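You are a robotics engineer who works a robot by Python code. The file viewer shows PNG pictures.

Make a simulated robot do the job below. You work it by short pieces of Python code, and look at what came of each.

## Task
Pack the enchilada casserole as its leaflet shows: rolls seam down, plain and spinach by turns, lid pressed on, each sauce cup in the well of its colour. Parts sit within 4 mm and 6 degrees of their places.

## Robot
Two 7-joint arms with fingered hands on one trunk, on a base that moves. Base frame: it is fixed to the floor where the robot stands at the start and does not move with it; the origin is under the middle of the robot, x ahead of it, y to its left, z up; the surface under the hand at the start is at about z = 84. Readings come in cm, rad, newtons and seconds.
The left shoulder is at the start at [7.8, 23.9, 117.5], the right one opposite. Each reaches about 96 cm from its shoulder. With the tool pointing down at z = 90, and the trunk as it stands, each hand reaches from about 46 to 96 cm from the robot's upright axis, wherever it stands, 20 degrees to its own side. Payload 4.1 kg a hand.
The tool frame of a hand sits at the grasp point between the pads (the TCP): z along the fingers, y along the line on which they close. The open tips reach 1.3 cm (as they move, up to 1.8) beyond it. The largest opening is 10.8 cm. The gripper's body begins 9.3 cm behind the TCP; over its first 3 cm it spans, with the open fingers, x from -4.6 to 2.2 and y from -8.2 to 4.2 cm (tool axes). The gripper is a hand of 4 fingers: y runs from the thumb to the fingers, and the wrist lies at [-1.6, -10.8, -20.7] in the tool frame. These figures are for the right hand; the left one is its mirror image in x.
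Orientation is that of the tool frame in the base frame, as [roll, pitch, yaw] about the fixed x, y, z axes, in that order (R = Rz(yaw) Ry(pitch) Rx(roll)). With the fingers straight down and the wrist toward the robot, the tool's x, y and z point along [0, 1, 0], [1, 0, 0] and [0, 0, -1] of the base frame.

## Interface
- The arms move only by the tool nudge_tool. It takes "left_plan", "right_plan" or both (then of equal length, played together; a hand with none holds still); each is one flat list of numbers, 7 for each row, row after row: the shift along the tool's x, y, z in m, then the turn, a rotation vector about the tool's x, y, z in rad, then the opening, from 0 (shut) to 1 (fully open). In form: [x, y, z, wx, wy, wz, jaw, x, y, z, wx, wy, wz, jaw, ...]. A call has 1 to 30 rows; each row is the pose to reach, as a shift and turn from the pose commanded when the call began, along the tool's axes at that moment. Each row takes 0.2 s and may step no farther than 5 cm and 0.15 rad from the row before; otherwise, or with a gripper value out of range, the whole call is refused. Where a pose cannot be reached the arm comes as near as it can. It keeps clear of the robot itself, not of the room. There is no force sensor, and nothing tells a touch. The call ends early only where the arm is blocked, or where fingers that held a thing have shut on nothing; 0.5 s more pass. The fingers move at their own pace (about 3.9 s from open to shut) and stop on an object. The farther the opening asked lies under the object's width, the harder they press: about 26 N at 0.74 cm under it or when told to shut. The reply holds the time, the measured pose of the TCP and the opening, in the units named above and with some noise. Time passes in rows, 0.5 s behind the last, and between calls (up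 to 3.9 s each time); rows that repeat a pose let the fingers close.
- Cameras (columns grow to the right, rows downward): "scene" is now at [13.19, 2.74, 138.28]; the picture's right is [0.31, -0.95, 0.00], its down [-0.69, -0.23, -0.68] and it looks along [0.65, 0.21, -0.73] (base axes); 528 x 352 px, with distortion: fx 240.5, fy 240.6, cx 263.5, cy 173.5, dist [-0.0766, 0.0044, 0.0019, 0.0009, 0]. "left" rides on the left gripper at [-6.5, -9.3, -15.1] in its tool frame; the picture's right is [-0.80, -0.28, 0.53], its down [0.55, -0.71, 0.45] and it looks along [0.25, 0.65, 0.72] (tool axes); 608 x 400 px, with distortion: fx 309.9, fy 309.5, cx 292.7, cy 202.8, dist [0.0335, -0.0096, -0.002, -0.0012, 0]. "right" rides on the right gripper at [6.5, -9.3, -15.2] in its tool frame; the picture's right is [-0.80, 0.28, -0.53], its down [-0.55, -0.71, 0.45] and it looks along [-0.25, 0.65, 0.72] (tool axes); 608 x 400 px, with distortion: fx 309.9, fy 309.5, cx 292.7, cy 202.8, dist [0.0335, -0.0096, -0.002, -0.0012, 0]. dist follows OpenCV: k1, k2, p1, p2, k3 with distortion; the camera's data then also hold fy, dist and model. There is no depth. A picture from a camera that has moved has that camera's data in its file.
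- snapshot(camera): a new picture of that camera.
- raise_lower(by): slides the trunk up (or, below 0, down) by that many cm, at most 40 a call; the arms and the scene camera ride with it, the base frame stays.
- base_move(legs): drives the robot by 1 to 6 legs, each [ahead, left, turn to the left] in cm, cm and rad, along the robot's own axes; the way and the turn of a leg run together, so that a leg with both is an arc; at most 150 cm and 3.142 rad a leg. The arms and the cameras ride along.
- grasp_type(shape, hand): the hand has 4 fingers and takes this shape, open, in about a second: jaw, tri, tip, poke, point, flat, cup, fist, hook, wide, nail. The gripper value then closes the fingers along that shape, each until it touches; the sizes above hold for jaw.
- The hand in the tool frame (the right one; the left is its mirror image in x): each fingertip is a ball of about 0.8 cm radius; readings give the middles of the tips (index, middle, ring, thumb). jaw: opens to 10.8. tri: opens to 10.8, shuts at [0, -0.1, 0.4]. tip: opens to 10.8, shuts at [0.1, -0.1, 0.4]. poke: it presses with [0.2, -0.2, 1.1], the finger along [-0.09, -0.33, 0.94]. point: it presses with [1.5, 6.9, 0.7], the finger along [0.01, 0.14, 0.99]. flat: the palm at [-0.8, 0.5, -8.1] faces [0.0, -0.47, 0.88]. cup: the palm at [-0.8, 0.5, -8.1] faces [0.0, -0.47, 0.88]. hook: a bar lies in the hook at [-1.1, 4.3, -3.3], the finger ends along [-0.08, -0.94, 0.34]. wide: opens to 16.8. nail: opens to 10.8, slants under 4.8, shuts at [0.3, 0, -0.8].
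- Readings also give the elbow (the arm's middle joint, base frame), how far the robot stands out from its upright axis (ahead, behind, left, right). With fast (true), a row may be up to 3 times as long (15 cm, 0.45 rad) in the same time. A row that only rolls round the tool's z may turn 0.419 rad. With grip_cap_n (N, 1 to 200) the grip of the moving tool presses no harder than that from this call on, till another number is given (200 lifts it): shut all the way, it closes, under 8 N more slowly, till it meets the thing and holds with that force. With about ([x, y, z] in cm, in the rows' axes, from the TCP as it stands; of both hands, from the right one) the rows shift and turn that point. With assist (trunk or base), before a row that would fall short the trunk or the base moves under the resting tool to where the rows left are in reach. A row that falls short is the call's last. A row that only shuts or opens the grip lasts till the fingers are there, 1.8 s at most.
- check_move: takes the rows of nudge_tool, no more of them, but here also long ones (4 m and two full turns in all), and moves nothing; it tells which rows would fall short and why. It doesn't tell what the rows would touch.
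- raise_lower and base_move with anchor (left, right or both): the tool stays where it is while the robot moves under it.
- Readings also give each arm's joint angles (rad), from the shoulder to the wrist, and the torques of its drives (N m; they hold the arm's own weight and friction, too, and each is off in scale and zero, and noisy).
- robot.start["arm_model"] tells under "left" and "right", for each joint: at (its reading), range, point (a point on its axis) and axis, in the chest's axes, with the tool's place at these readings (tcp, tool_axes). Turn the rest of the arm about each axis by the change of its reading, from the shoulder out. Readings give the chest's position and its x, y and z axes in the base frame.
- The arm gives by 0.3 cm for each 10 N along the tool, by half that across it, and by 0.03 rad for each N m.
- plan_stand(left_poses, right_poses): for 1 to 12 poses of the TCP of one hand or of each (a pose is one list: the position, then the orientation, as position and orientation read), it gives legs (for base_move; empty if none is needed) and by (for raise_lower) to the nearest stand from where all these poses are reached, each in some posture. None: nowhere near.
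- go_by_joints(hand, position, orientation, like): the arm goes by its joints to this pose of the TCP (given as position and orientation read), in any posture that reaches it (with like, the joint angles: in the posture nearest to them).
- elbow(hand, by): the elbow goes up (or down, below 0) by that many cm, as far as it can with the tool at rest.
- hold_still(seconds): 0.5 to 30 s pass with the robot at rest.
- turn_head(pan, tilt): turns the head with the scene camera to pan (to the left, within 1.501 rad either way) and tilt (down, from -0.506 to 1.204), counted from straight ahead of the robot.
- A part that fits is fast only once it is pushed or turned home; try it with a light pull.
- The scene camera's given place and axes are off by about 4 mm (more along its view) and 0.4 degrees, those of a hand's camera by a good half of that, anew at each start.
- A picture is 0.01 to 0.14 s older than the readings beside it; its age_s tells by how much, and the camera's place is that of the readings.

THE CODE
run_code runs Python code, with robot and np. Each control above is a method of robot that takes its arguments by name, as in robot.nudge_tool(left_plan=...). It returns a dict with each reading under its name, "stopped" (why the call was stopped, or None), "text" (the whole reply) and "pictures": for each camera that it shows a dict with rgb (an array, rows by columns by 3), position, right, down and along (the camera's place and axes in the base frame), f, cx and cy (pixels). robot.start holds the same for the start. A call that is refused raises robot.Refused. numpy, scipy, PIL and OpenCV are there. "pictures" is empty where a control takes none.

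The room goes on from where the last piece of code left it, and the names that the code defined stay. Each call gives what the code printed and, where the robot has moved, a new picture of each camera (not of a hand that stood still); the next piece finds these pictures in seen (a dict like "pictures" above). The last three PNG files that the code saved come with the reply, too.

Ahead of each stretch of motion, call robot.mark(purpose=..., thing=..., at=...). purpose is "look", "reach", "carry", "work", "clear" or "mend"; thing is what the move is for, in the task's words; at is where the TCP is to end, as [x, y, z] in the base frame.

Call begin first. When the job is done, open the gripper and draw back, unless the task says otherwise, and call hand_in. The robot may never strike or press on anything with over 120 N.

Request:
begin()

```text
The code runs in /workdir/runs/start0.
time_s: 0.0
left_position: [50.19, 40.34, 110.69]
left_orientation: [-3.142, 0.002, 1.571]
left_finger_gap: 10.75
left_shape: jaw
left_fingertips: [[-0.92, 6.08, 0.33], [1.0, 6.25, 0.42], [2.77, 6.14, 0.02], [0.65, -6.11, 0.24]]
left_joint angles: [0.361, 1.415, 0.148, 2.395, 1.323, -1.609, 0.881]
left_joint torques: [9.88, 16.03, 9.01, -1.69, -1.18, 0.68, 0.13]
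left_elbow: [16.56, 60.97, 114.31]
right_position: [59.82, 3.07, 114.05]
right_orientation: [-3.139, 0.001, 1.57]
right_finger_gap: 10.79
right_shape: jaw
right_fingertips: [[0.84, 6.02, 0.39], [-1.06, 6.21, 0.42], [-2.84, 6.18, -0.04], [-0.69, -6.07, 0.19]]
right_joint angles: [1.634, 0.609, -0.92, 1.651, -2.039, 1.78, -1.899]
right_joint torques: [19.94, 8.35, 9.15, 0.3, 0.09, -0.55, -0.23]
right_elbow: [46.25, -30.6, 126.36]
trunk travel left (down, up): [-68.0, 26.0]
robot x, y, heading: [0.59, 0.23, 0.004]
stands out: [67.9, 28.9, 69.2, 37.8]
chest position: [0.43, 0.1, 117.46]
chest axes: [[1.0, 0.0, -0.0037], [0.0, 1.0, -0.0017], [0.0037, 0.0017, 1.0]]
head pan, tilt: [0.316, 0.815]
at 0 s; pictures: scene, right, left
```

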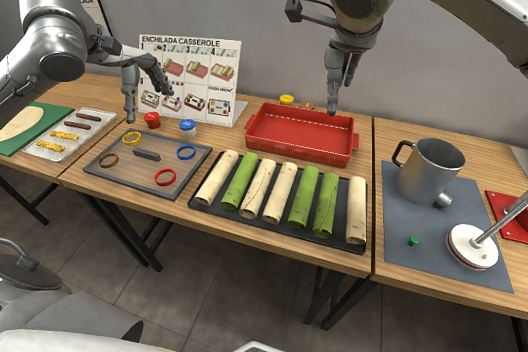

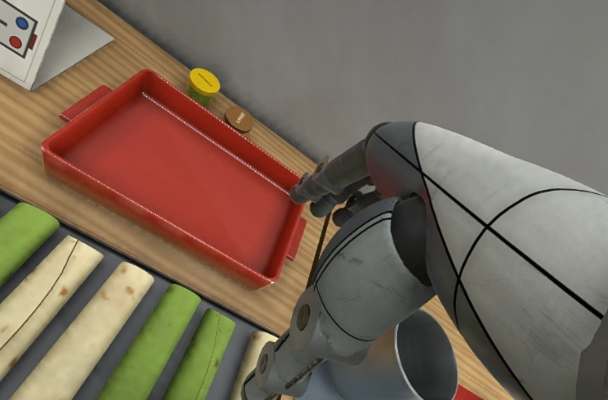

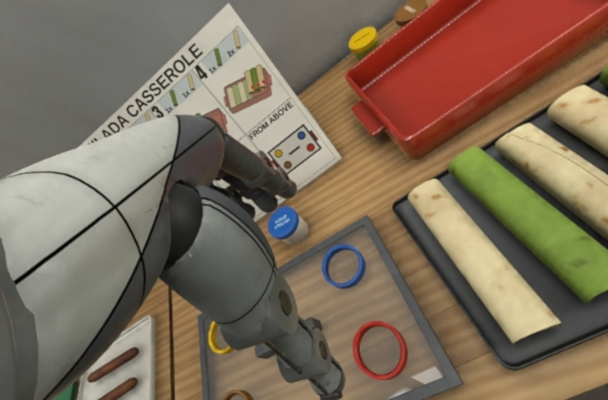

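```python
from PIL import Image
import cv2, os
print(os.getcwd())
print(robot.start.keys())
P=robot.start['pictures']
for k,v in P.items():
    print(k,{a:b for a,b in v.items() if a!='rgb'})
def crop(pic,x0,y0,x1,y1,s,name):
    im=Image.fromarray(pic['rgb'] if isinstance(pic,dict) else pic).crop((x0,y0,x1,y1))
    im.resize((int((x1-x0)*s),int((y1-y0)*s)),Image.BICUBIC).save(name)
crop(P['scene'],125,25,255,145,8,'a.png')
crop(P['scene'],175,85,385,265,5,'b.png')
crop(P['left'],130,0,360,240,4,'c.png')
print(robot.start['arm_model'])
print([m for m in dir(robot) if not m.startswith('_')])
```

```text
/workdir/runs/start0
dict_keys(['stopped', 'text', 'time_s', 'left_position', 'left_orientation', 'left_finger_gap', 'left_shape', 'left_fingertips', 'left_joint angles', 'left_joint torques', 'left_elbow', 'right_position', 'right_orientation', 'right_finger_gap', 'right_shape', 'right_fingertips', 'right_joint angles', 'right_joint torques', 'right_elbow', 'trunk travel left (down, up)', 'robot x, y, heading', 'stands out', 'chest position', 'chest axes', 'head pan, tilt', 'pictures', 'arm_model'])
scene {'position': array([ 13.19,   2.74, 138.28]), 'right': array([ 3.099e-01, -9.508e-01,  5.000e-04]), 'down': array([-0.6946, -0.2267, -0.6828]), 'along': array([ 0.6493,  0.2112, -0.7306]), 'f': 240.5, 'cx': 263.5, 'cy': 173.5, 'fy': 240.6, 'dist': array([-0.0766,  0.0044,  0.0019,  0.0009,  0.    ]), 'model': 'radial', 'age_s': 0.031}
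right {'position': array([ 50.42,   9.56, 129.24]), 'right': array([ 0.2852, -0.7975,  0.5317]), 'down': array([-0.706 , -0.55  , -0.4461]), 'along': array([ 0.6483, -0.2482, -0.7199]), 'f': 309.9, 'cx': 292.7, 'cy': 202.8, 'fy': 309.5, 'dist': array([ 0.0335, -0.0096, -0.002 , -0.0012,  0.    ]), 'model': 'radial', 'age_s': 0.044}
left {'position': array([ 40.86,  33.75, 125.78]), 'right': array([-0.2834, -0.7987, -0.5309]), 'down': array([-0.7061,  0.5484, -0.4479]), 'along': array([ 0.6488,  0.2481, -0.7194]), 'f': 309.9, 'cx': 292.7, 'cy': 202.8, 'fy': 309.5, 'dist': array([ 0.0335, -0.0096, -0.002 , -0.0012,  0.    ]), 'model': 'radial', 'age_s': 0.043}
{'left': {'at': [0.36181, 1.41633, 0.14783, 2.39389, 1.32226, -1.60954, 0.88209], 'range': [[-1.15192, 2.96706], [-0.40143, 2.56563], [-2.56563, 2.56563], [0.03491, 2.51327], [-2.86234, 2.86234], [-2.00713, 2.00713], [-3.00197, 3.00197]], 'point': [[6.56, 16.36, 0.08], [7.33, 23.68, 0.23], [9.12, 34.94, -1.2], [16.06, 60.95, -3.03], [23.51, 54.71, 2.17], [38.32, 41.51, 14.53], [41.66, 41.52, 10.16]], 'axis': [[0.0011, -0.9548, -0.2972], [0.934, -0.1052, 0.3414], [-0.1558, -0.9799, 0.1244], [0.4556, -0.1831, -0.8712], [-0.4817, 0.7723, -0.4142], [-0.6135, -0.6346, -0.4699], [-0.6066, -0.0022, 0.795]], 'slides': [False, False, False, False, False, False, False], 'tcp': [49.27, 39.94, -6.1], 'tool_axes': [[-0.0004, 1.0, 0.0024], [1.0, 0.0004, 0.006], [0.006, 0.0024, -1.0]]}, 'right': {'at': [1.63433, 0.60877, -0.91909, 1.65161, -2.03837, 1.77989, -1.89805], 'range': [[-1.15192, 2.96706], [-0.40143, 2.56563], [-2.56563, 2.56563], [0.03491, 2.51327], [-2.86234, 2.86234], [-2.00713, 2.00713], [-3.00197, 3.00197]], 'point': [[6.56, -16.77, 0.03], [8.73, -23.45, 2.23], [19.64, -26.58, 3.96], [45.74, -31.03, 9.17], [50.09, -21.88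, 13.52], [47.96, 1.0, 17.82], [51.3, 1.01, 13.45]], 'axis': [[-0.0011, -0.9558, 0.2939], [0.0671, -0.2933, -0.9537], [0.9502, -0.2727, 0.1507], [-0.2379, -0.3227, 0.9161], [0.1239, 0.9254, 0.3581], [-0.7528, 0.3228, -0.5737], [0.6068, 0.0021, -0.7949]], 'slides': [False, False, False, False, False, False, False], 'tcp': [58.91, 2.67, -2.8], 'tool_axes': [[-0.0002, 1.0, 0.0026], [1.0, 0.0001, 0.0062], [0.0062, 0.0026, -1.0]]}}
['Refused', 'start']
at 0 s; pictures: a.png, b.png, c.png
```

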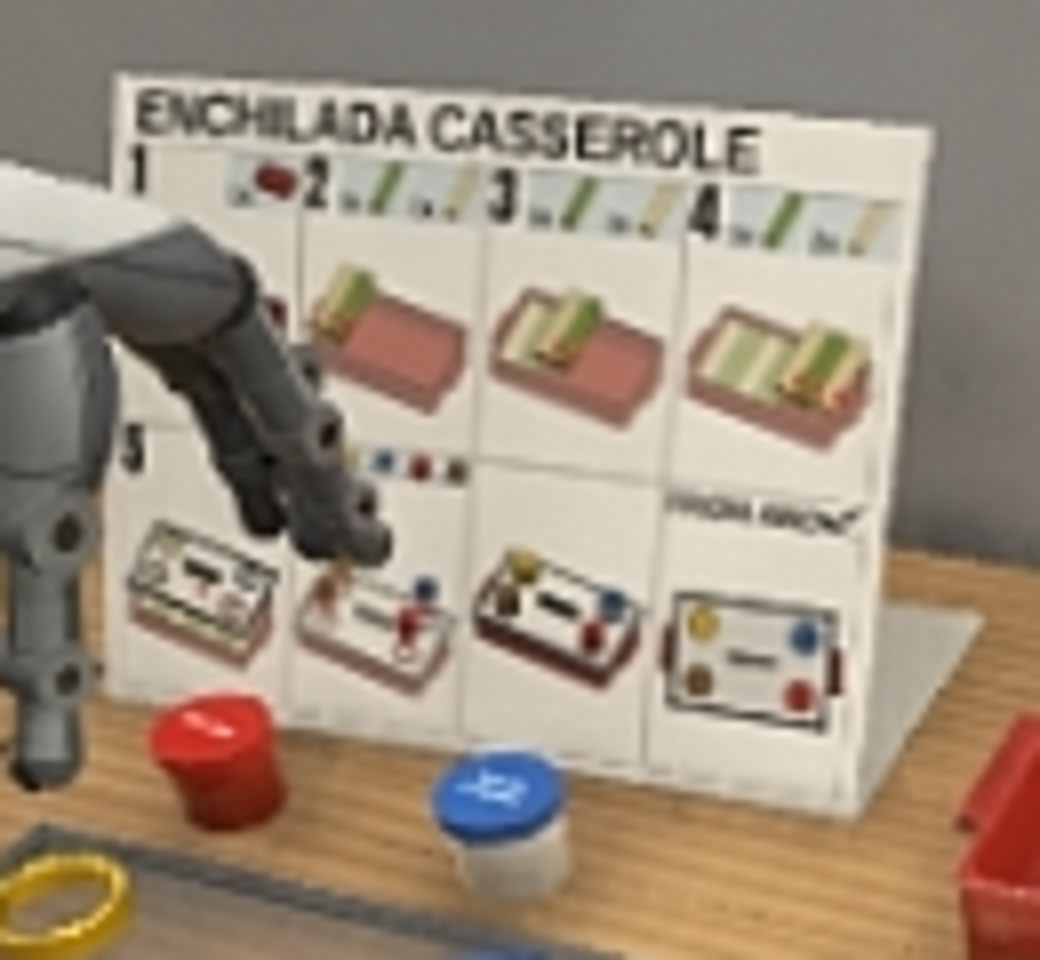

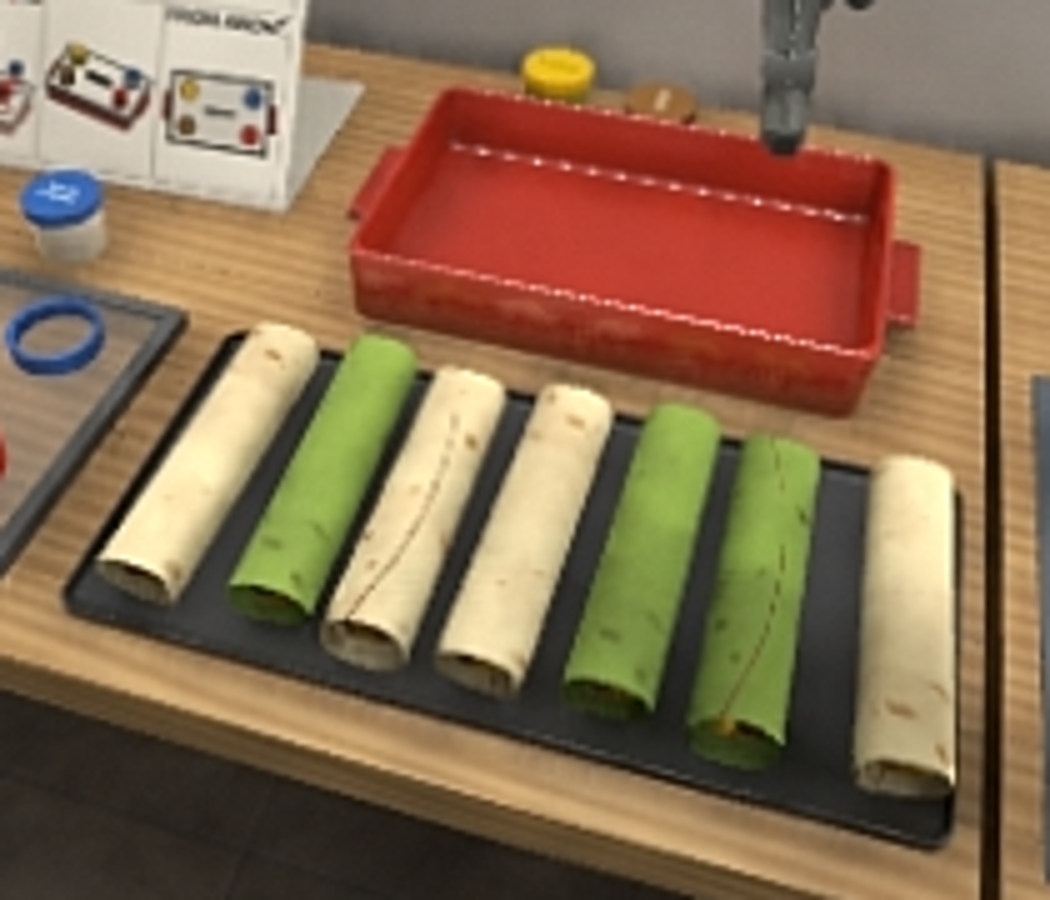

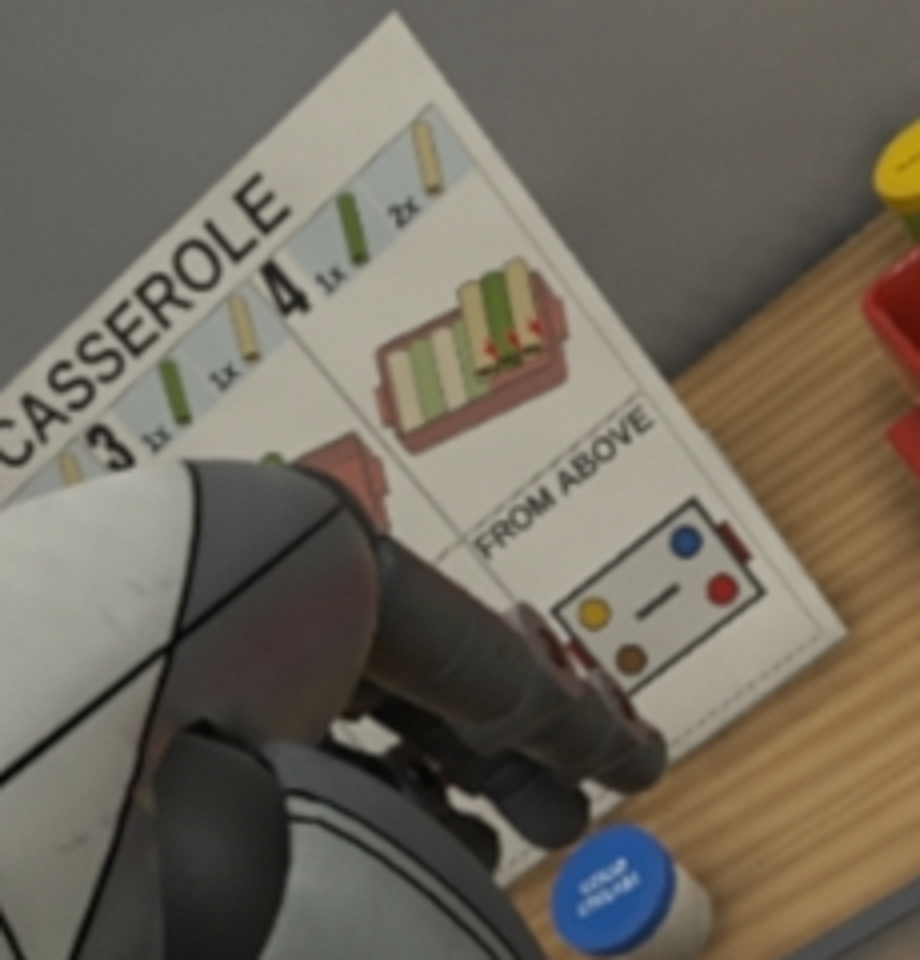

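```python
from scipy.spatial.transform import Rotation as Rot
from scipy.optimize import least_squares
def Kof(p): return np.array([[p['f'],0,p['cx']],[0,p.get('fy',p['f']),p['cy']],[0,0,1.]])
def Rof(p): return np.array([p['right'],p['down'],p['along']])
def proj(p,X):
    X=np.atleast_2d(np.array(X,float))
    Xc=(X-p['position'])@Rof(p).T
    uv,_=cv2.projectPoints(Xc.reshape(-1,1,3),np.zeros(3),np.zeros(3),Kof(p),np.array(p['dist'],float))
    return uv.reshape(-1,2)
def ray(p,uv):
    uv=np.array(uv,float).reshape(-1,1,2)
    n=cv2.undistortPointsIter(uv,Kof(p),np.array(p['dist'],float),None,None,(3,100,1e-10)).reshape(-1,2)
    d=np.c_[n,np.ones(len(n))]@Rof(p)
    return d/np.linalg.norm(d,axis=1)[:,None]
def onz(p,uv,z):
    d=ray(p,uv); t=(z-p['position'][2])/d[:,2]
    return p['position']+d*t[:,None]
def tri(obs):
    A=np.zeros((3,3));b=np.zeros(3)
    for p,uv in obs:
        d=ray(p,uv)[0];M=np.eye(3)-np.outer(d,d);A+=M;b+=M@p['position']
    X=np.linalg.solve(A,b)
    return X,[np.round(proj(p,X)[0]-uv,1) for p,uv in obs]
def snap(cam,n=6):
    ps=[robot.snapshot(camera=cam)['pictures'][cam] for _ in range(n)]
    q=dict(ps[0]); q['rgb']=np.clip(np.mean([p['rgb'].astype(float) for p in ps],0)+.5,0,255).astype(np.uint8)
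    for k in('position','right','down','along'): q[k]=np.mean([p[k] for p in ps],0)
    return q
def gcrop(pic,x0,y0,x1,y1,s,name,pts=None,lines=None,step=10,gain=1.0):
    im=pic['rgb'][y0:y1,x0:x1]
    im=np.clip(im.astype(float)*gain,0,255).astype(np.uint8)
    im=cv2.resize(im,None,fx=s,fy=s,interpolation=cv2.INTER_CUBIC).copy()
    f=lambda u,v:(int(round((u-x0+.5)*s-.5)),int(round((v-y0+.5)*s-.5)))
    for u in range((x0//step+1)*step,x1,step):
        x=f(u,0)[0];cv2.line(im,(x,0),(x,8),(0,255,255),1);cv2.putText(im,str(u),(x-12,20),0,.38,(0,255,255),1)
    for v in range((y0//step+1)*step,y1,step):
        y=f(0,v)[1];cv2.line(im,(0,y),(8,y),(0,255,255),1);cv2.putText(im,str(v),(10,y+4),0,.38,(0,255,255),1)
    if pts is not None:
        for u,v in pts: cv2.circle(im,f(u,v),2,(0,255,255),-1)
    if lines is not None:
        for L in lines:
            cv2.polylines(im,[np.array([f(u,v) for u,v in np.clip(L,-3000,3000)],np.int32)],False,(0,255,255),1,cv2.LINE_AA)
    Image.fromarray(im).save(name)
S0={c:snap(c,8) for c in('scene','left','right')}
print({c:S0[c]['position'] for c in S0})
gcrop(S0['scene'],235,85,375,175,8,'a.png')
gcrop(S0['right'],30,55,320,300,4,'b.png',step=20)
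gcrop(S0['left'],330,0,608,200,4,'c.png',step=20)
```

```text
{'scene': array([ 13.19,   2.74, 138.28]), 'left': array([ 40.86,  33.75, 125.78]), 'right': array([ 50.42,   9.56, 129.24])}
at 0 s; pictures: a.png, b.png, c.png
```

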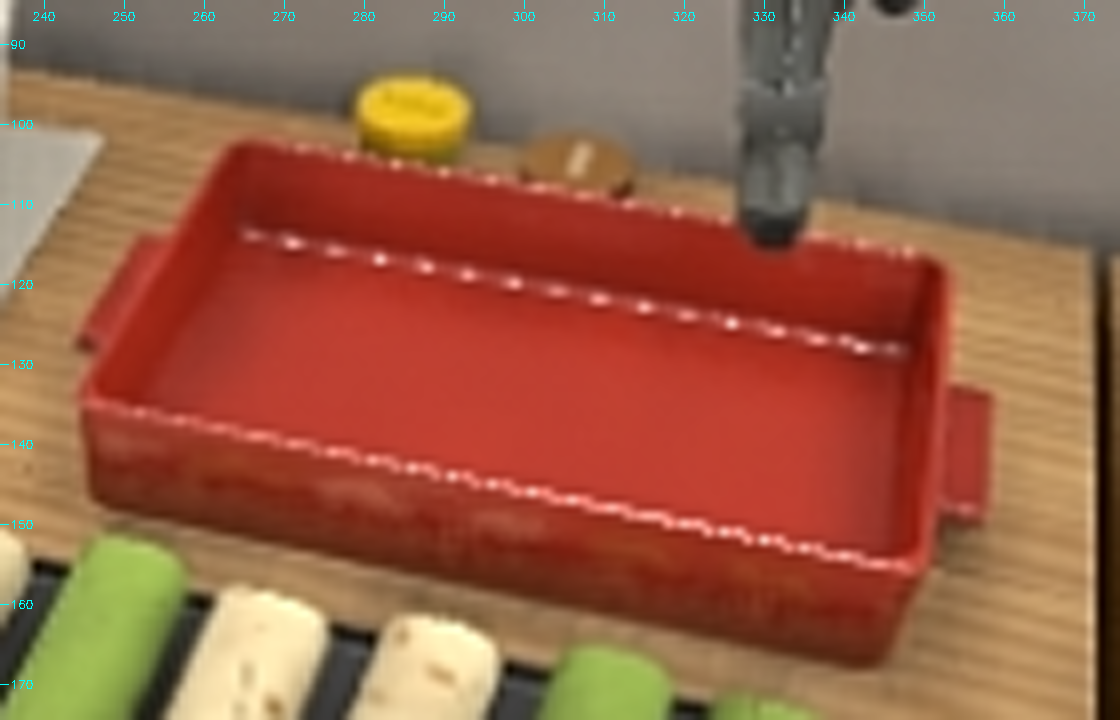

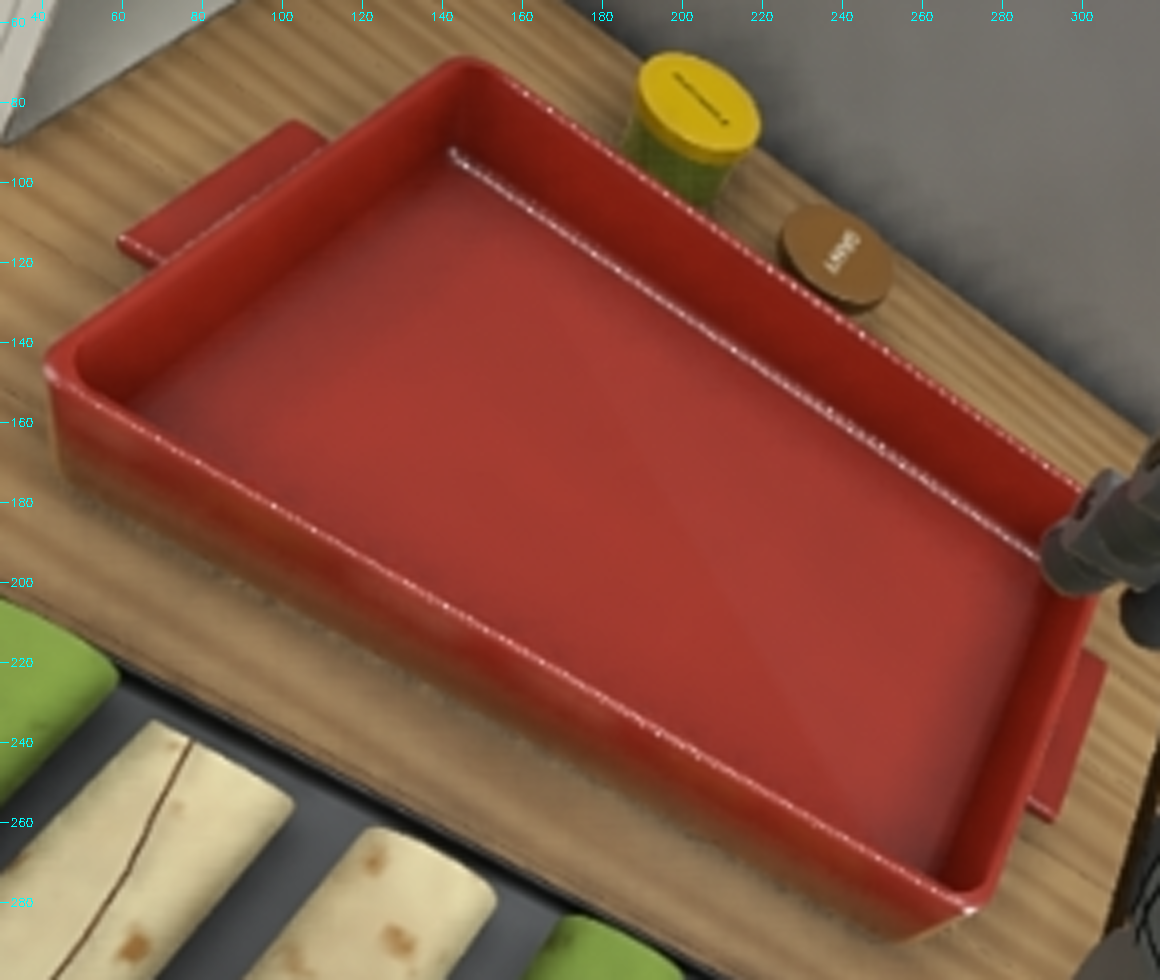

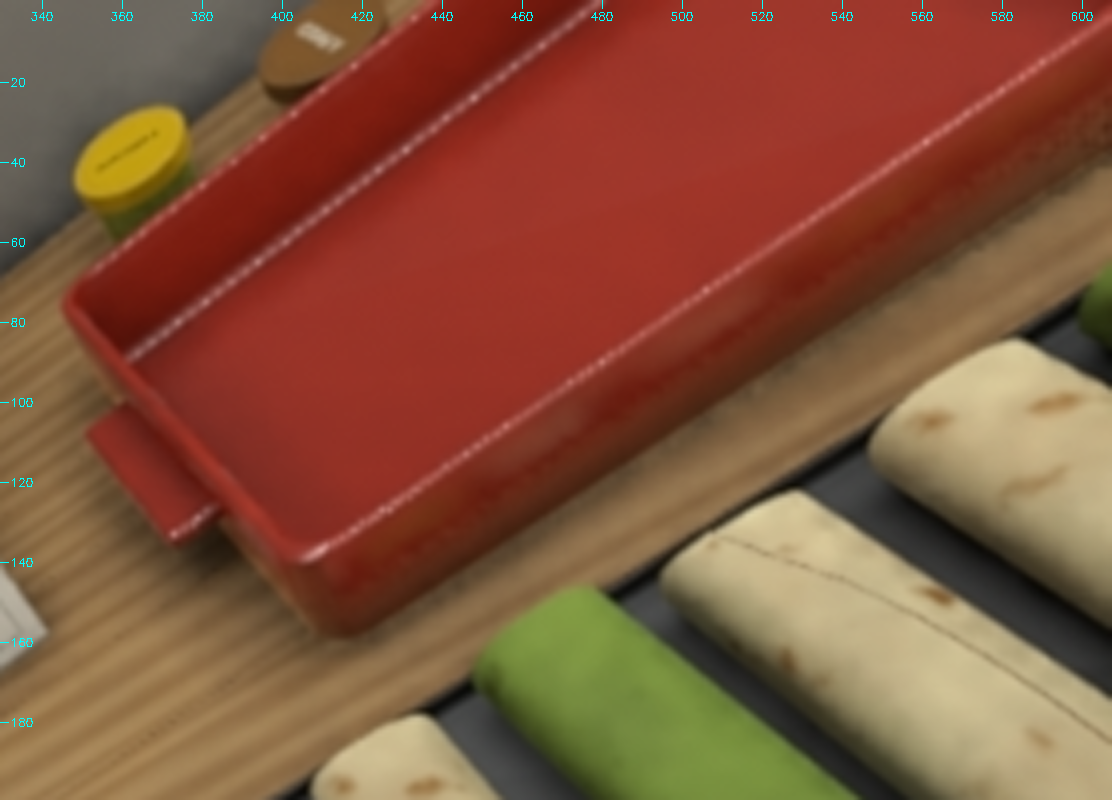

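```python
gcrop(S0['scene'],182,140,378,260,7,'a.png')
gcrop(S0['right'],0,190,300,400,4,'b.png',step=20)
gcrop(S0['left'],380,60,608,380,4,'c.png',step=20)
```

```text
at 0 s; pictures: a.png, b.png, c.png
```

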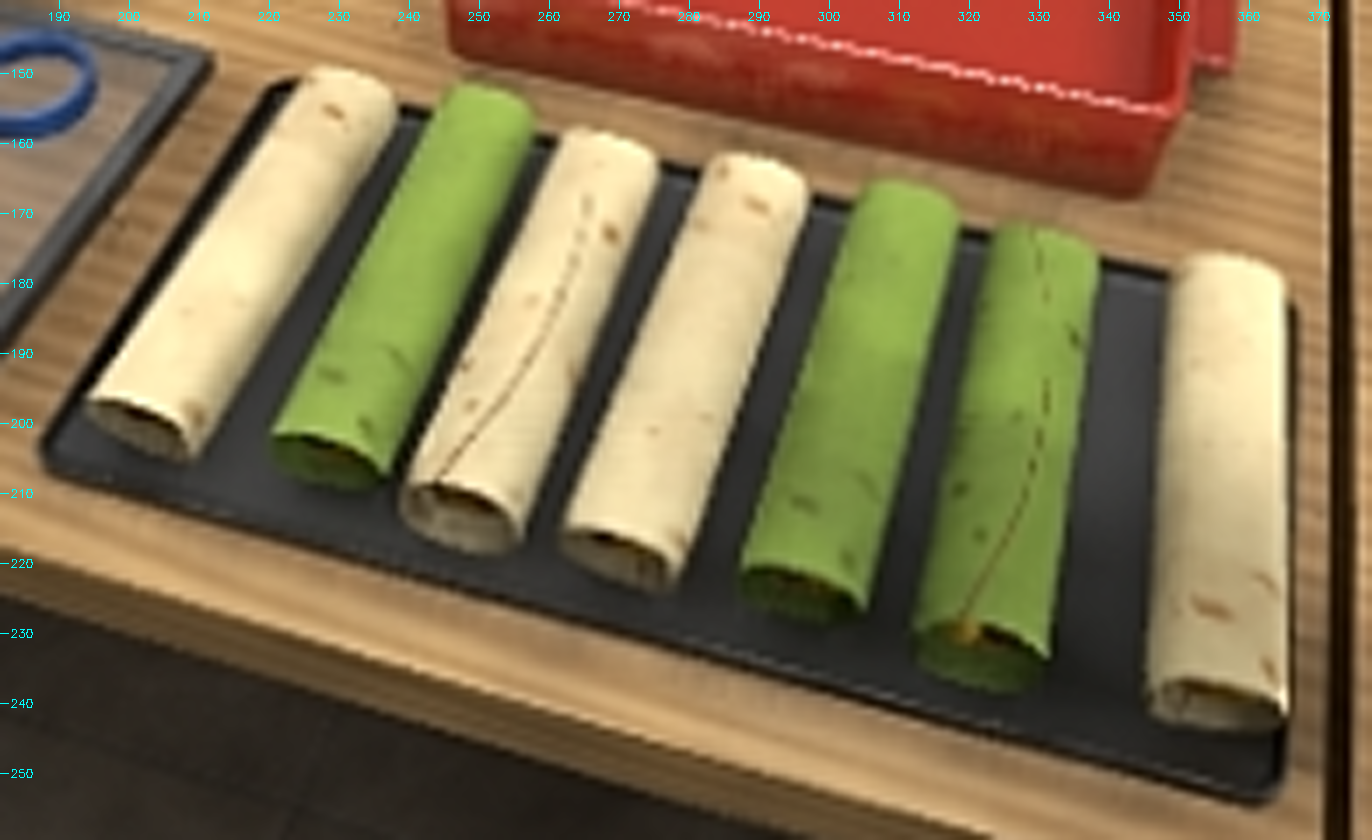

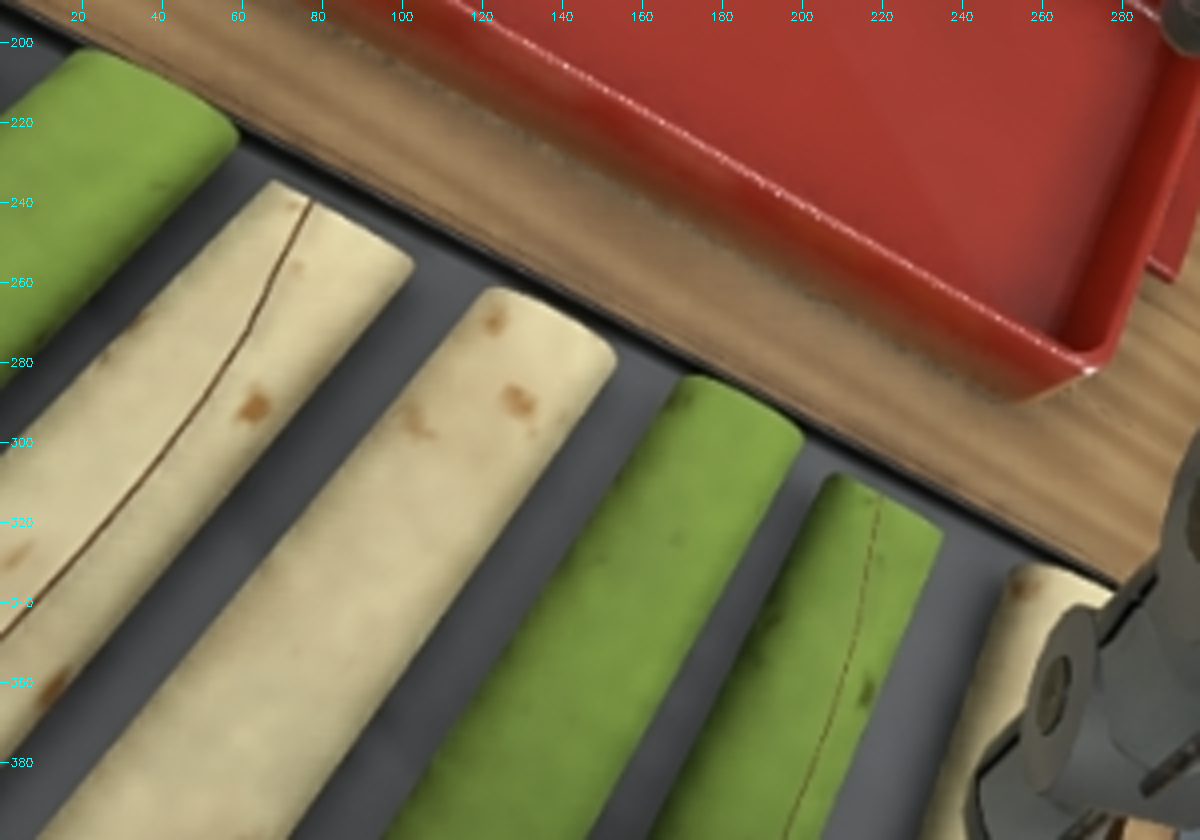

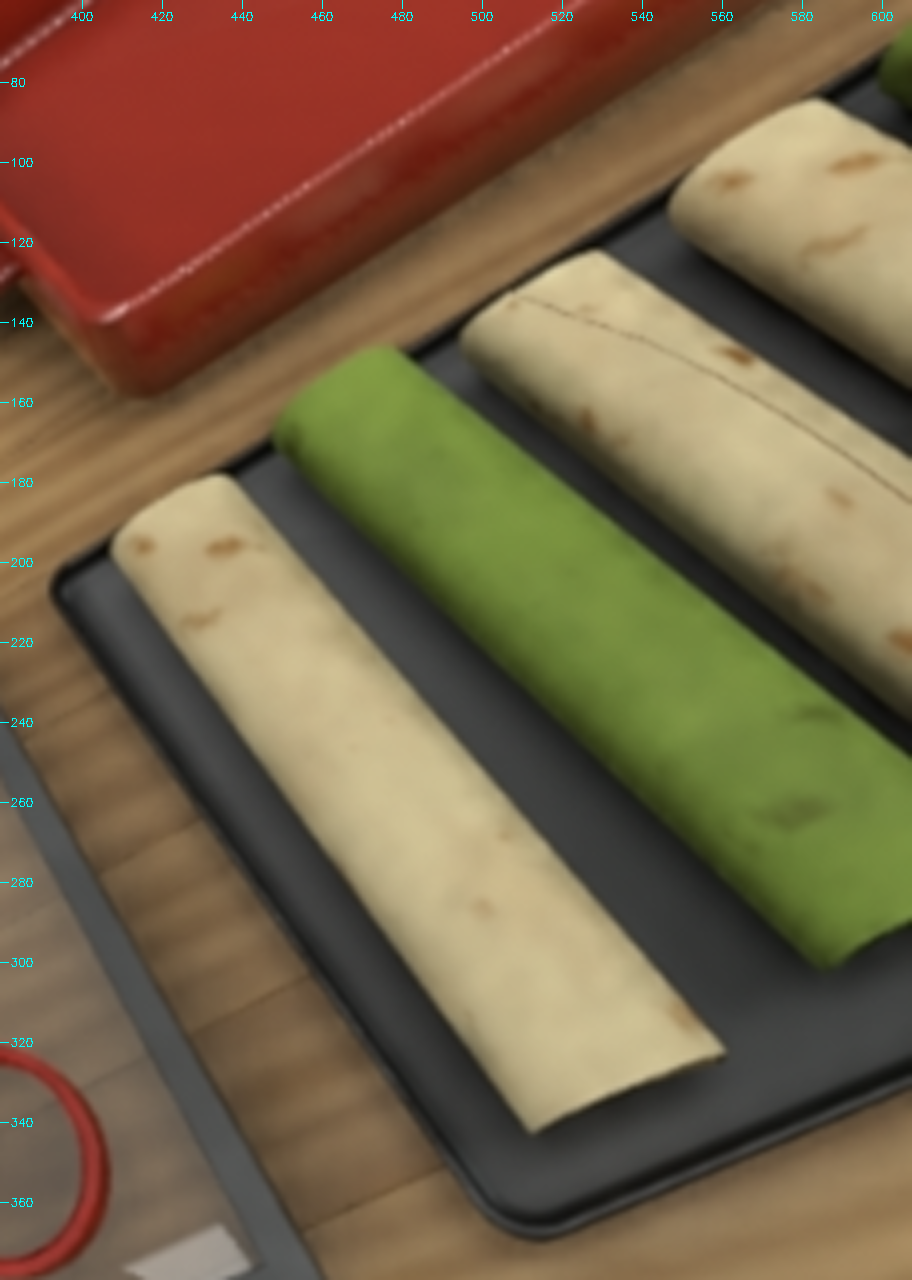

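```python
gcrop(S0['scene'],75,100,240,210,8,'a.png')
gcrop(S0['left'],190,140,480,400,4,'b.png',step=20)
gcrop(S0['right'],0,0,130,100,8,'c.png',step=10)
```

```text
at 0 s; pictures: a.png, b.png, c.png
```

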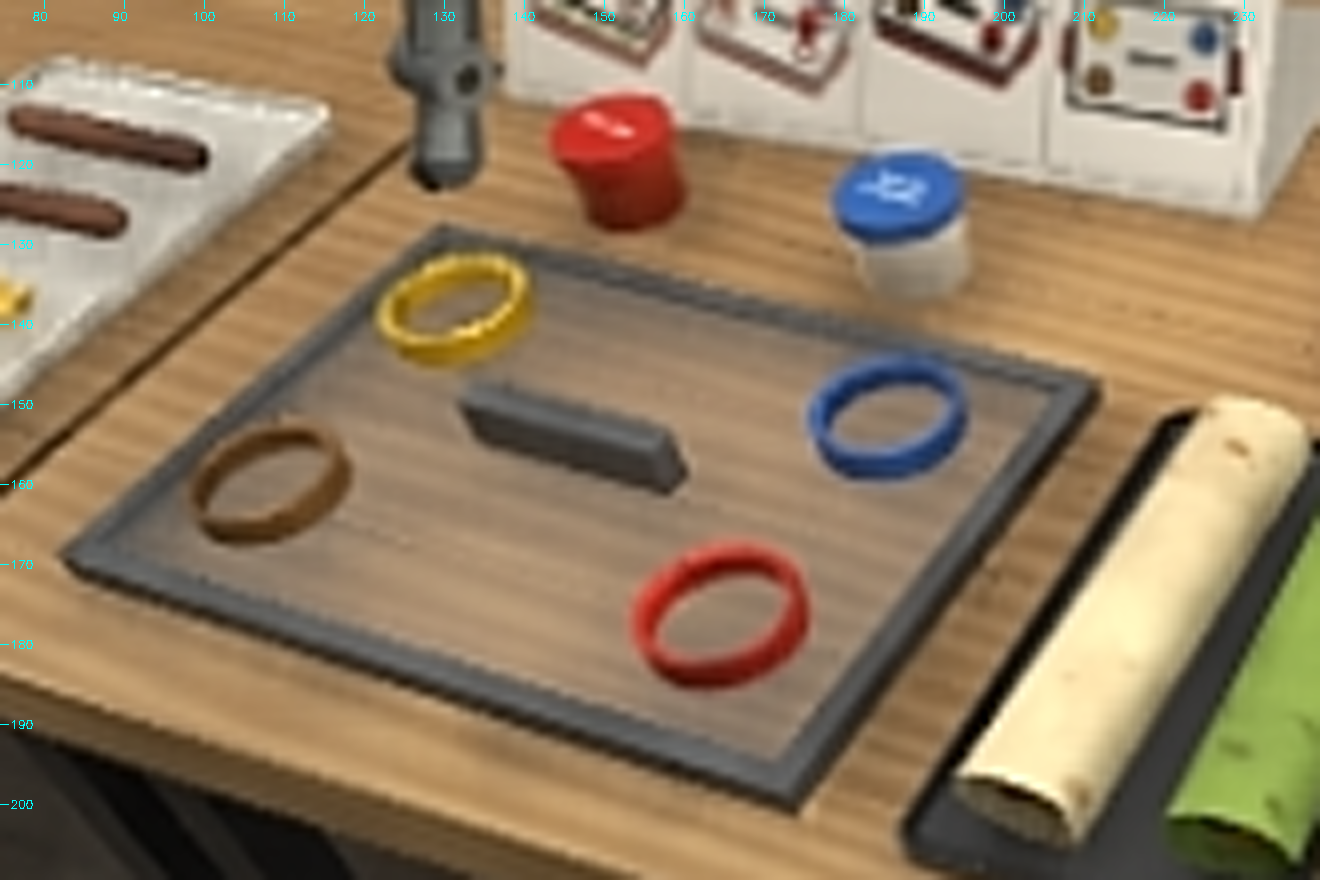

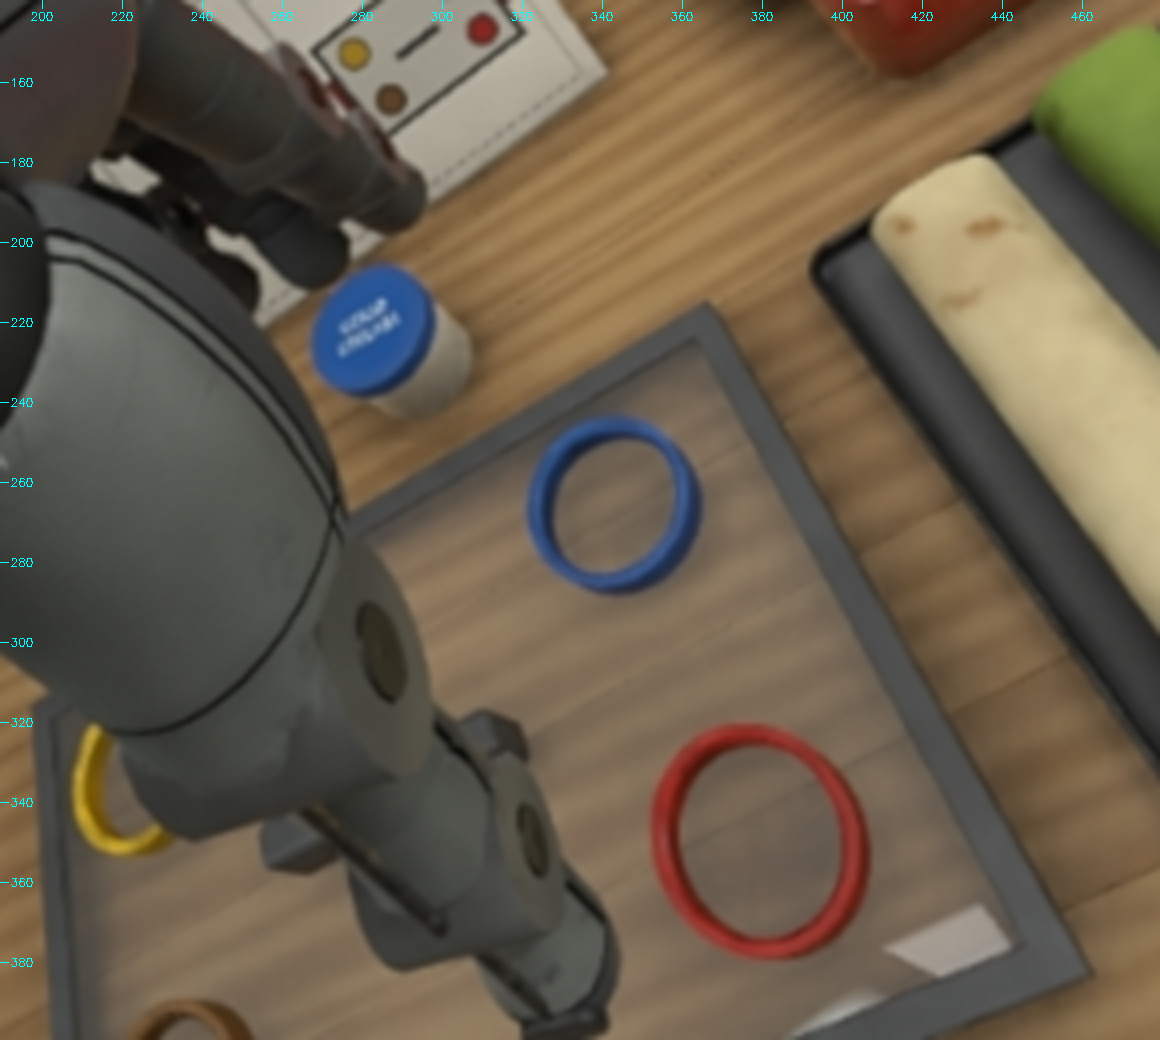

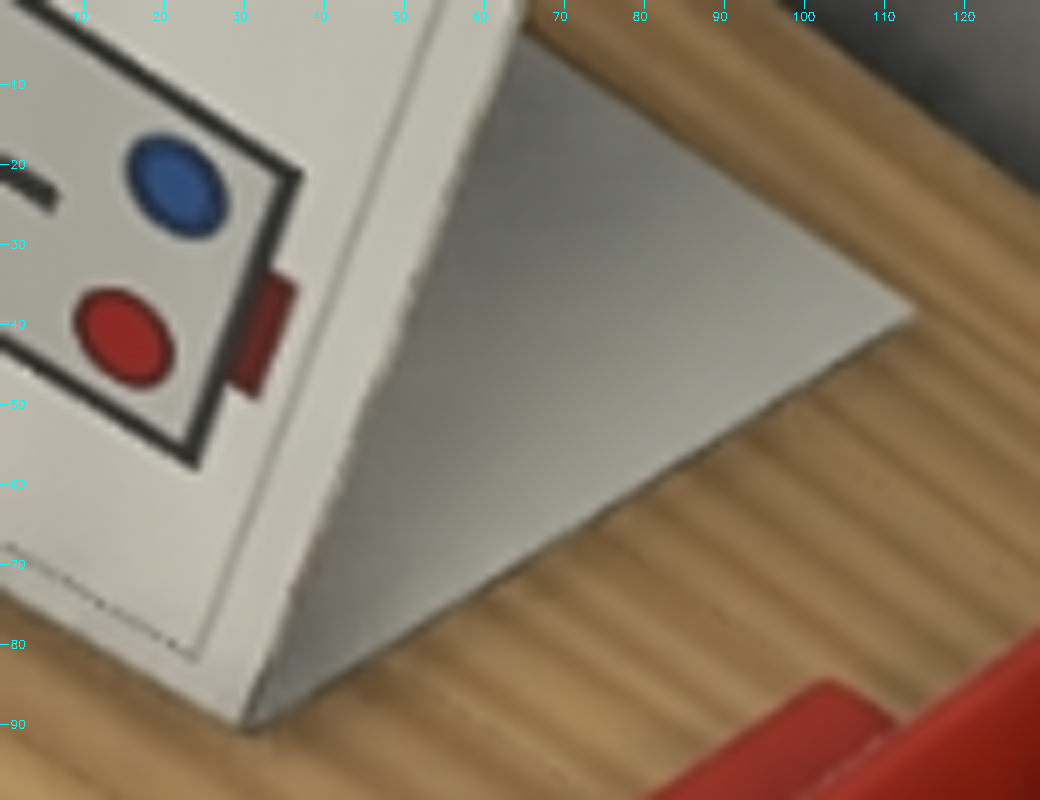

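```python
C0={
'leafBR':dict(right=(30.2,91.4),left=(341.9,157.6),scene=(231.4,126.8)),
'hLn':dict(right=(59.1,114.9),left=(372.9,135.4),scene=(244.6,127.4)),
'hLf':dict(right=(103.1,84.6),left=(351.4,107.6),scene=(252.3,114.2)),
'yel':dict(right=(204.4,79.9),left=(361.6,37.9),scene=(286.2,97.3)),
'brn':dict(right=(239.1,118.4),left=(409.9,9.4),scene=(306.9,104.7)),
's3':dict(right=(63.1,291.4),left=(563.9,148.1),scene=(268.9,173.0)),
's4':dict(right=(129.1,289.9),left=(593.6,100.4),scene=(289.7,169.0)),
's4b':dict(right=(123.4,269.6),left=(562.9,104.9),scene=(284.7,164.3)),
's1':dict(left=(436.1,196.1),scene=(229.3,155.4)),
'lidFR':dict(left=(366.4,214.9),scene=(212.1,146.9)),
'lidNR':dict(left=(462.9,383.1),scene=(173.7,199.6)),
'blue':dict(left=(281.9,221.4),scene=(186.7,123.2)),
'lblue':dict(right=(21.7,22.8),left=(300.9,134.9),scene=(225.2,104.3)),
'lred':dict(right=(15.1,41.8),left=(310.1,147.1),scene=(224.4,111.6)),
'hRn':dict(right=(293.1,259.4),scene=(357.3,148.8)),
'hRf':dict(right=(306.1,220.4),scene=(358.7,133.7)),
's6':dict(right=(216.4,362.4),scene=(335.1,187.7)),
}
np.set_printoptions(precision=2,suppress=True,linewidth=160)
for k,o in C0.items():
    X,r=tri([(S0[c],uv) for c,uv in o.items()]);print(k,X,r)
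def corr(p,d):
    q=dict(p);R=Rof(p)
    q['position']=p['position']+np.array(d[:3])@R
    u,s,vt=np.linalg.svd(R);R=u@vt
    R2=Rot.from_rotvec(d[3:]).as_matrix()@R
    q['right'],q['down'],q['along']=R2
    return q
cams=['scene','left','right']
OBS=[[ (c,S0[c],uv) for c,uv in o.items()] for o in C0.values()]
def ba(OBS):
    def res(x):
        D={c:x[6*i:6*i+6] for i,c in enumerate(cams)}
        r=[]
        for o in OBS:
            ob=[(corr(p,D[c]),uv) for c,p,uv in o]
            X,_=tri(ob)
            for p,uv in ob: r+=list((proj(p,X)[0]-uv)/0.4)
        for c in cams:
            k=1 if c=='scene' else .6
            r+=list(D[c][:3]/(np.array([.25,.25,.4])*k))+list(D[c][3:]/(0.005*k))
        return np.array(r)
    s=least_squares(res,np.zeros(18),loss='soft_l1',x_scale=[1,1,1,.01,.01,.01]*3)
    return {c:s.x[6*i:6*i+6] for i,c in enumerate(cams)}
D=ba(OBS);print({c:(D[c][:3],np.degrees(D[c][3:])) for c in D})
Q0={c:corr(S0[c],D[c]) for c in cams}
for k,o in C0.items():
    X,r=tri([(Q0[c],uv) for c,uv in o.items()]);print(k,X,r)
```

```text
leafBR [79.12 36.17 85.53] [array([-2.7, -1.4]), array([-0.2,  1.5]), array([ 1.3, -0.3])]
hLn [76.56 30.06 88.39] [array([-1.1, -0.5]), array([0., 1.]), array([ 0.6, -0.3])]
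hLf [84.75 30.05 88.71] [array([-1.7, -0.5]), array([-0.2,  0.9]), array([ 0.9, -0.3])]
yel [98.39 20.76 89.79] [array([-1.3, -0.8]), array([-0.2, -0.3]), array([0.6, 0.2])]
brn [95.78 11.98 89.67] [array([-1. , -0.9]), array([ 0.2, -0.2]), array([0.5, 0.1])]
s3 [58.55 15.62 88.24] [array([-1. , -1.7]), array([1.6, 2.1]), array([ 0.8, -0.4])]
s4 [61.4  10.27 88.78] [array([-1.1, -1.4]), array([1.4, 1.5]), array([ 0.8, -0.3])]
s4b [63.08 12.13 88.56] [array([-1.4, -0.8]), array([0.7, 1.6]), array([ 0.9, -0.4])]
s1 [60.91 28.9  89.35] [array([0.3, 2.4]), array([ 0.7, -0.7])]
lidFR [65.72 37.51 86.54] [array([0.1, 2.2]), array([ 0.7, -0.7])]
lidNR [43.35 38.18 85.57] [array([-0.6,  4.6]), array([ 1.5, -0.6])]
blue [70.14 48.73 90.73] [array([0.1, 2.3]), array([ 0.7, -0.7])]
lblue [82.67 39.54 92.27] [array([-2.8, -1.5]), array([-0.4,  1.1]), array([ 1.2, -0.1])]
lred [81.36 39.51 89.98] [array([-2.9, -1.6]), array([-0.4,  1.1]), array([ 1.3, -0.1])]
hRn [76.47 -7.89 88.96] [array([-0.8, -0. ]), array([ 0.4, -0.2])]
hRf [85.36 -8.06 88.47] [array([-0.5,  0. ]), array([ 0.3, -0.2])]
s6 [58.61 -3.01 88.41] [array([-1. , -0.1]), array([ 0.5, -0.1])]
{'scene': (array([ 0.14, -0.14,  0.39]), array([ 0.1 , -0.28, -0.16])), 'left': (array([ 0.  ,  0.18, -0.3 ]), array([0.03, 0.04, 0.03])), 'right': (array([ 0.03, -0.03,  0.13]), array([-0.  , -0.05, -0.06]))}
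leafBR [79.7  36.16 84.95] [array([-0.5, -0.3]), array([-0. ,  0.3]), array([ 0.3, -0.1])]
hLn [77.04 29.96 87.91] [array([0.9, 0.6]), array([ 0. , -0.1]), array([-0.3, -0.1])]
hLf [85.42 29.97 88.14] [array([0.2, 0.5]), array([-0.1,  0.2]), array([-0. , -0.2])]
yel [99.34 20.57 89.15] [array([0.1, 0.1]), array([-0.2, -0.4]), array([-0.1,  0.2])]
brn [96.56 11.68 89.1 ] [array([ 0.1, -0.1]), array([ 0. , -0.1]), array([-0.1,  0.1])]
s3 [58.67 15.42 88.03] [array([ 0.1, -0.4]), array([0.4, 0.1]), array([-0.,  0.])]
s4 [61.52 10.05 88.57] [array([-0.1, -0.1]), array([0.1, 0. ]), array([0., 0.])]
s4b [63.23 11.91 88.32] [array([-0.3,  0.4]), array([-0.4,  0.1]), array([ 0.2, -0.1])]
s1 [61.28 28.7  88.8 ] [array([0., 0.]), array([ 0., -0.])]
lidFR [66.38 37.52 85.67] [array([-0. , -0.1]), array([-0.,  0.])]
lidNR [43.36 37.94 85.61] [array([ 0. , -0.1]), array([-0.,  0.])]
blue [71.55 49.36 89.29] [array([-0. , -0.1]), array([-0.,  0.])]
lblue [83.36 39.59 91.71] [array([-0.1, -0. ]), array([-0. ,  0.1]), array([ 0.1, -0. ])]
lred [82.01 39.56 89.41] [array([-0.3, -0.2]), array([-0.1,  0.1]), array([0.1, 0. ])]
hRn [76.99 -8.31 88.43] [array([-0.1, -0. ]), array([ 0., -0.])]
hRf [86.18 -8.57 87.74] [array([ 0.1, -0. ]), array([-0.1,  0. ])]
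s6 [58.82 -3.25 88.2 ] [array([0.1, 0. ]), array([-0.,  0.])]
at 0 s; pictures: none, as the robot has not moved
```

```python
def ortho(p,z,x0,x1,y0,y1,s,name=None,grid=2,lines=None,gain=1.):
    W=int((y1-y0)*s);H=int((x1-x0)*s)
    ys=y1-(np.arange(W))/s; xs=x1-(np.arange(H))/s
    Y,X=np.meshgrid(ys,xs)
    Pw=np.c_[X.ravel(),Y.ravel(),np.full(X.size,z)]
    Xc=(Pw-p['position'])@Rof(p).T
    a=Xc[:,0]/Xc[:,2];b=Xc[:,1]/Xc[:,2];r2=a*a+b*b;k1,k2,p1,p2,k3=p['dist']
    f=1+k1*r2+k2*r2*r2
    u=(a*f+2*p1*a*b+p2*(r2+2*a*a))*p['f']+p['cx'];v=(b*f+p1*(r2+2*b*b)+2*p2*a*b)*p['fy']+p['cy']
    bad=(Xc[:,2]<1)|(r2>3);u[bad]=-10
    im=cv2.remap(p['rgb'],u.reshape(H,W).astype(np.float32),v.reshape(H,W).astype(np.float32),cv2.INTER_CUBIC)
    im=np.clip(im*float(gain),0,255).astype(np.uint8)
    raw=im.copy()
    for y in np.arange(np.ceil(y0/grid)*grid,y1,grid):
        c=int(round((y1-y)*s));cv2.line(im,(c,0),(c,8),(0,255,255));cv2.putText(im,'%g'%y,(c-8,20),0,.38,(0,255,255),1)
        for x in np.arange(np.ceil(x0/grid)*grid,x1,grid):
            cv2.circle(im,(c,int(round((x1-x)*s))),1,(0,255,255),-1)
    for x in np.arange(np.ceil(x0/grid)*grid,x1,grid):
        r=int(round((x1-x)*s));cv2.line(im,(0,r),(8,r),(0,255,255));cv2.putText(im,'%g'%x,(10,r+4),0,.38,(0,255,255),1)
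    if lines is not None:
        for L in lines:
            L=np.array(L);cv2.polylines(im,[np.round(np.c_[(y1-L[:,1])*s,(x1-L[:,0])*s]*16).astype(np.int32)],False,(255,0,255),1,cv2.LINE_AA,4)
    if name: Image.fromarray(im).save(name)
    return raw
ortho(Q0['scene'],87.0,40,70,-16,38,25,'a.png')
ortho(Q0['right'],87.0,40,70,-16,38,25,'b.png')
ortho(Q0['left'],87.0,40,70,-16,38,25,'c.png')
```

```text
at 0 s; pictures: a.png, b.png, c.png
```

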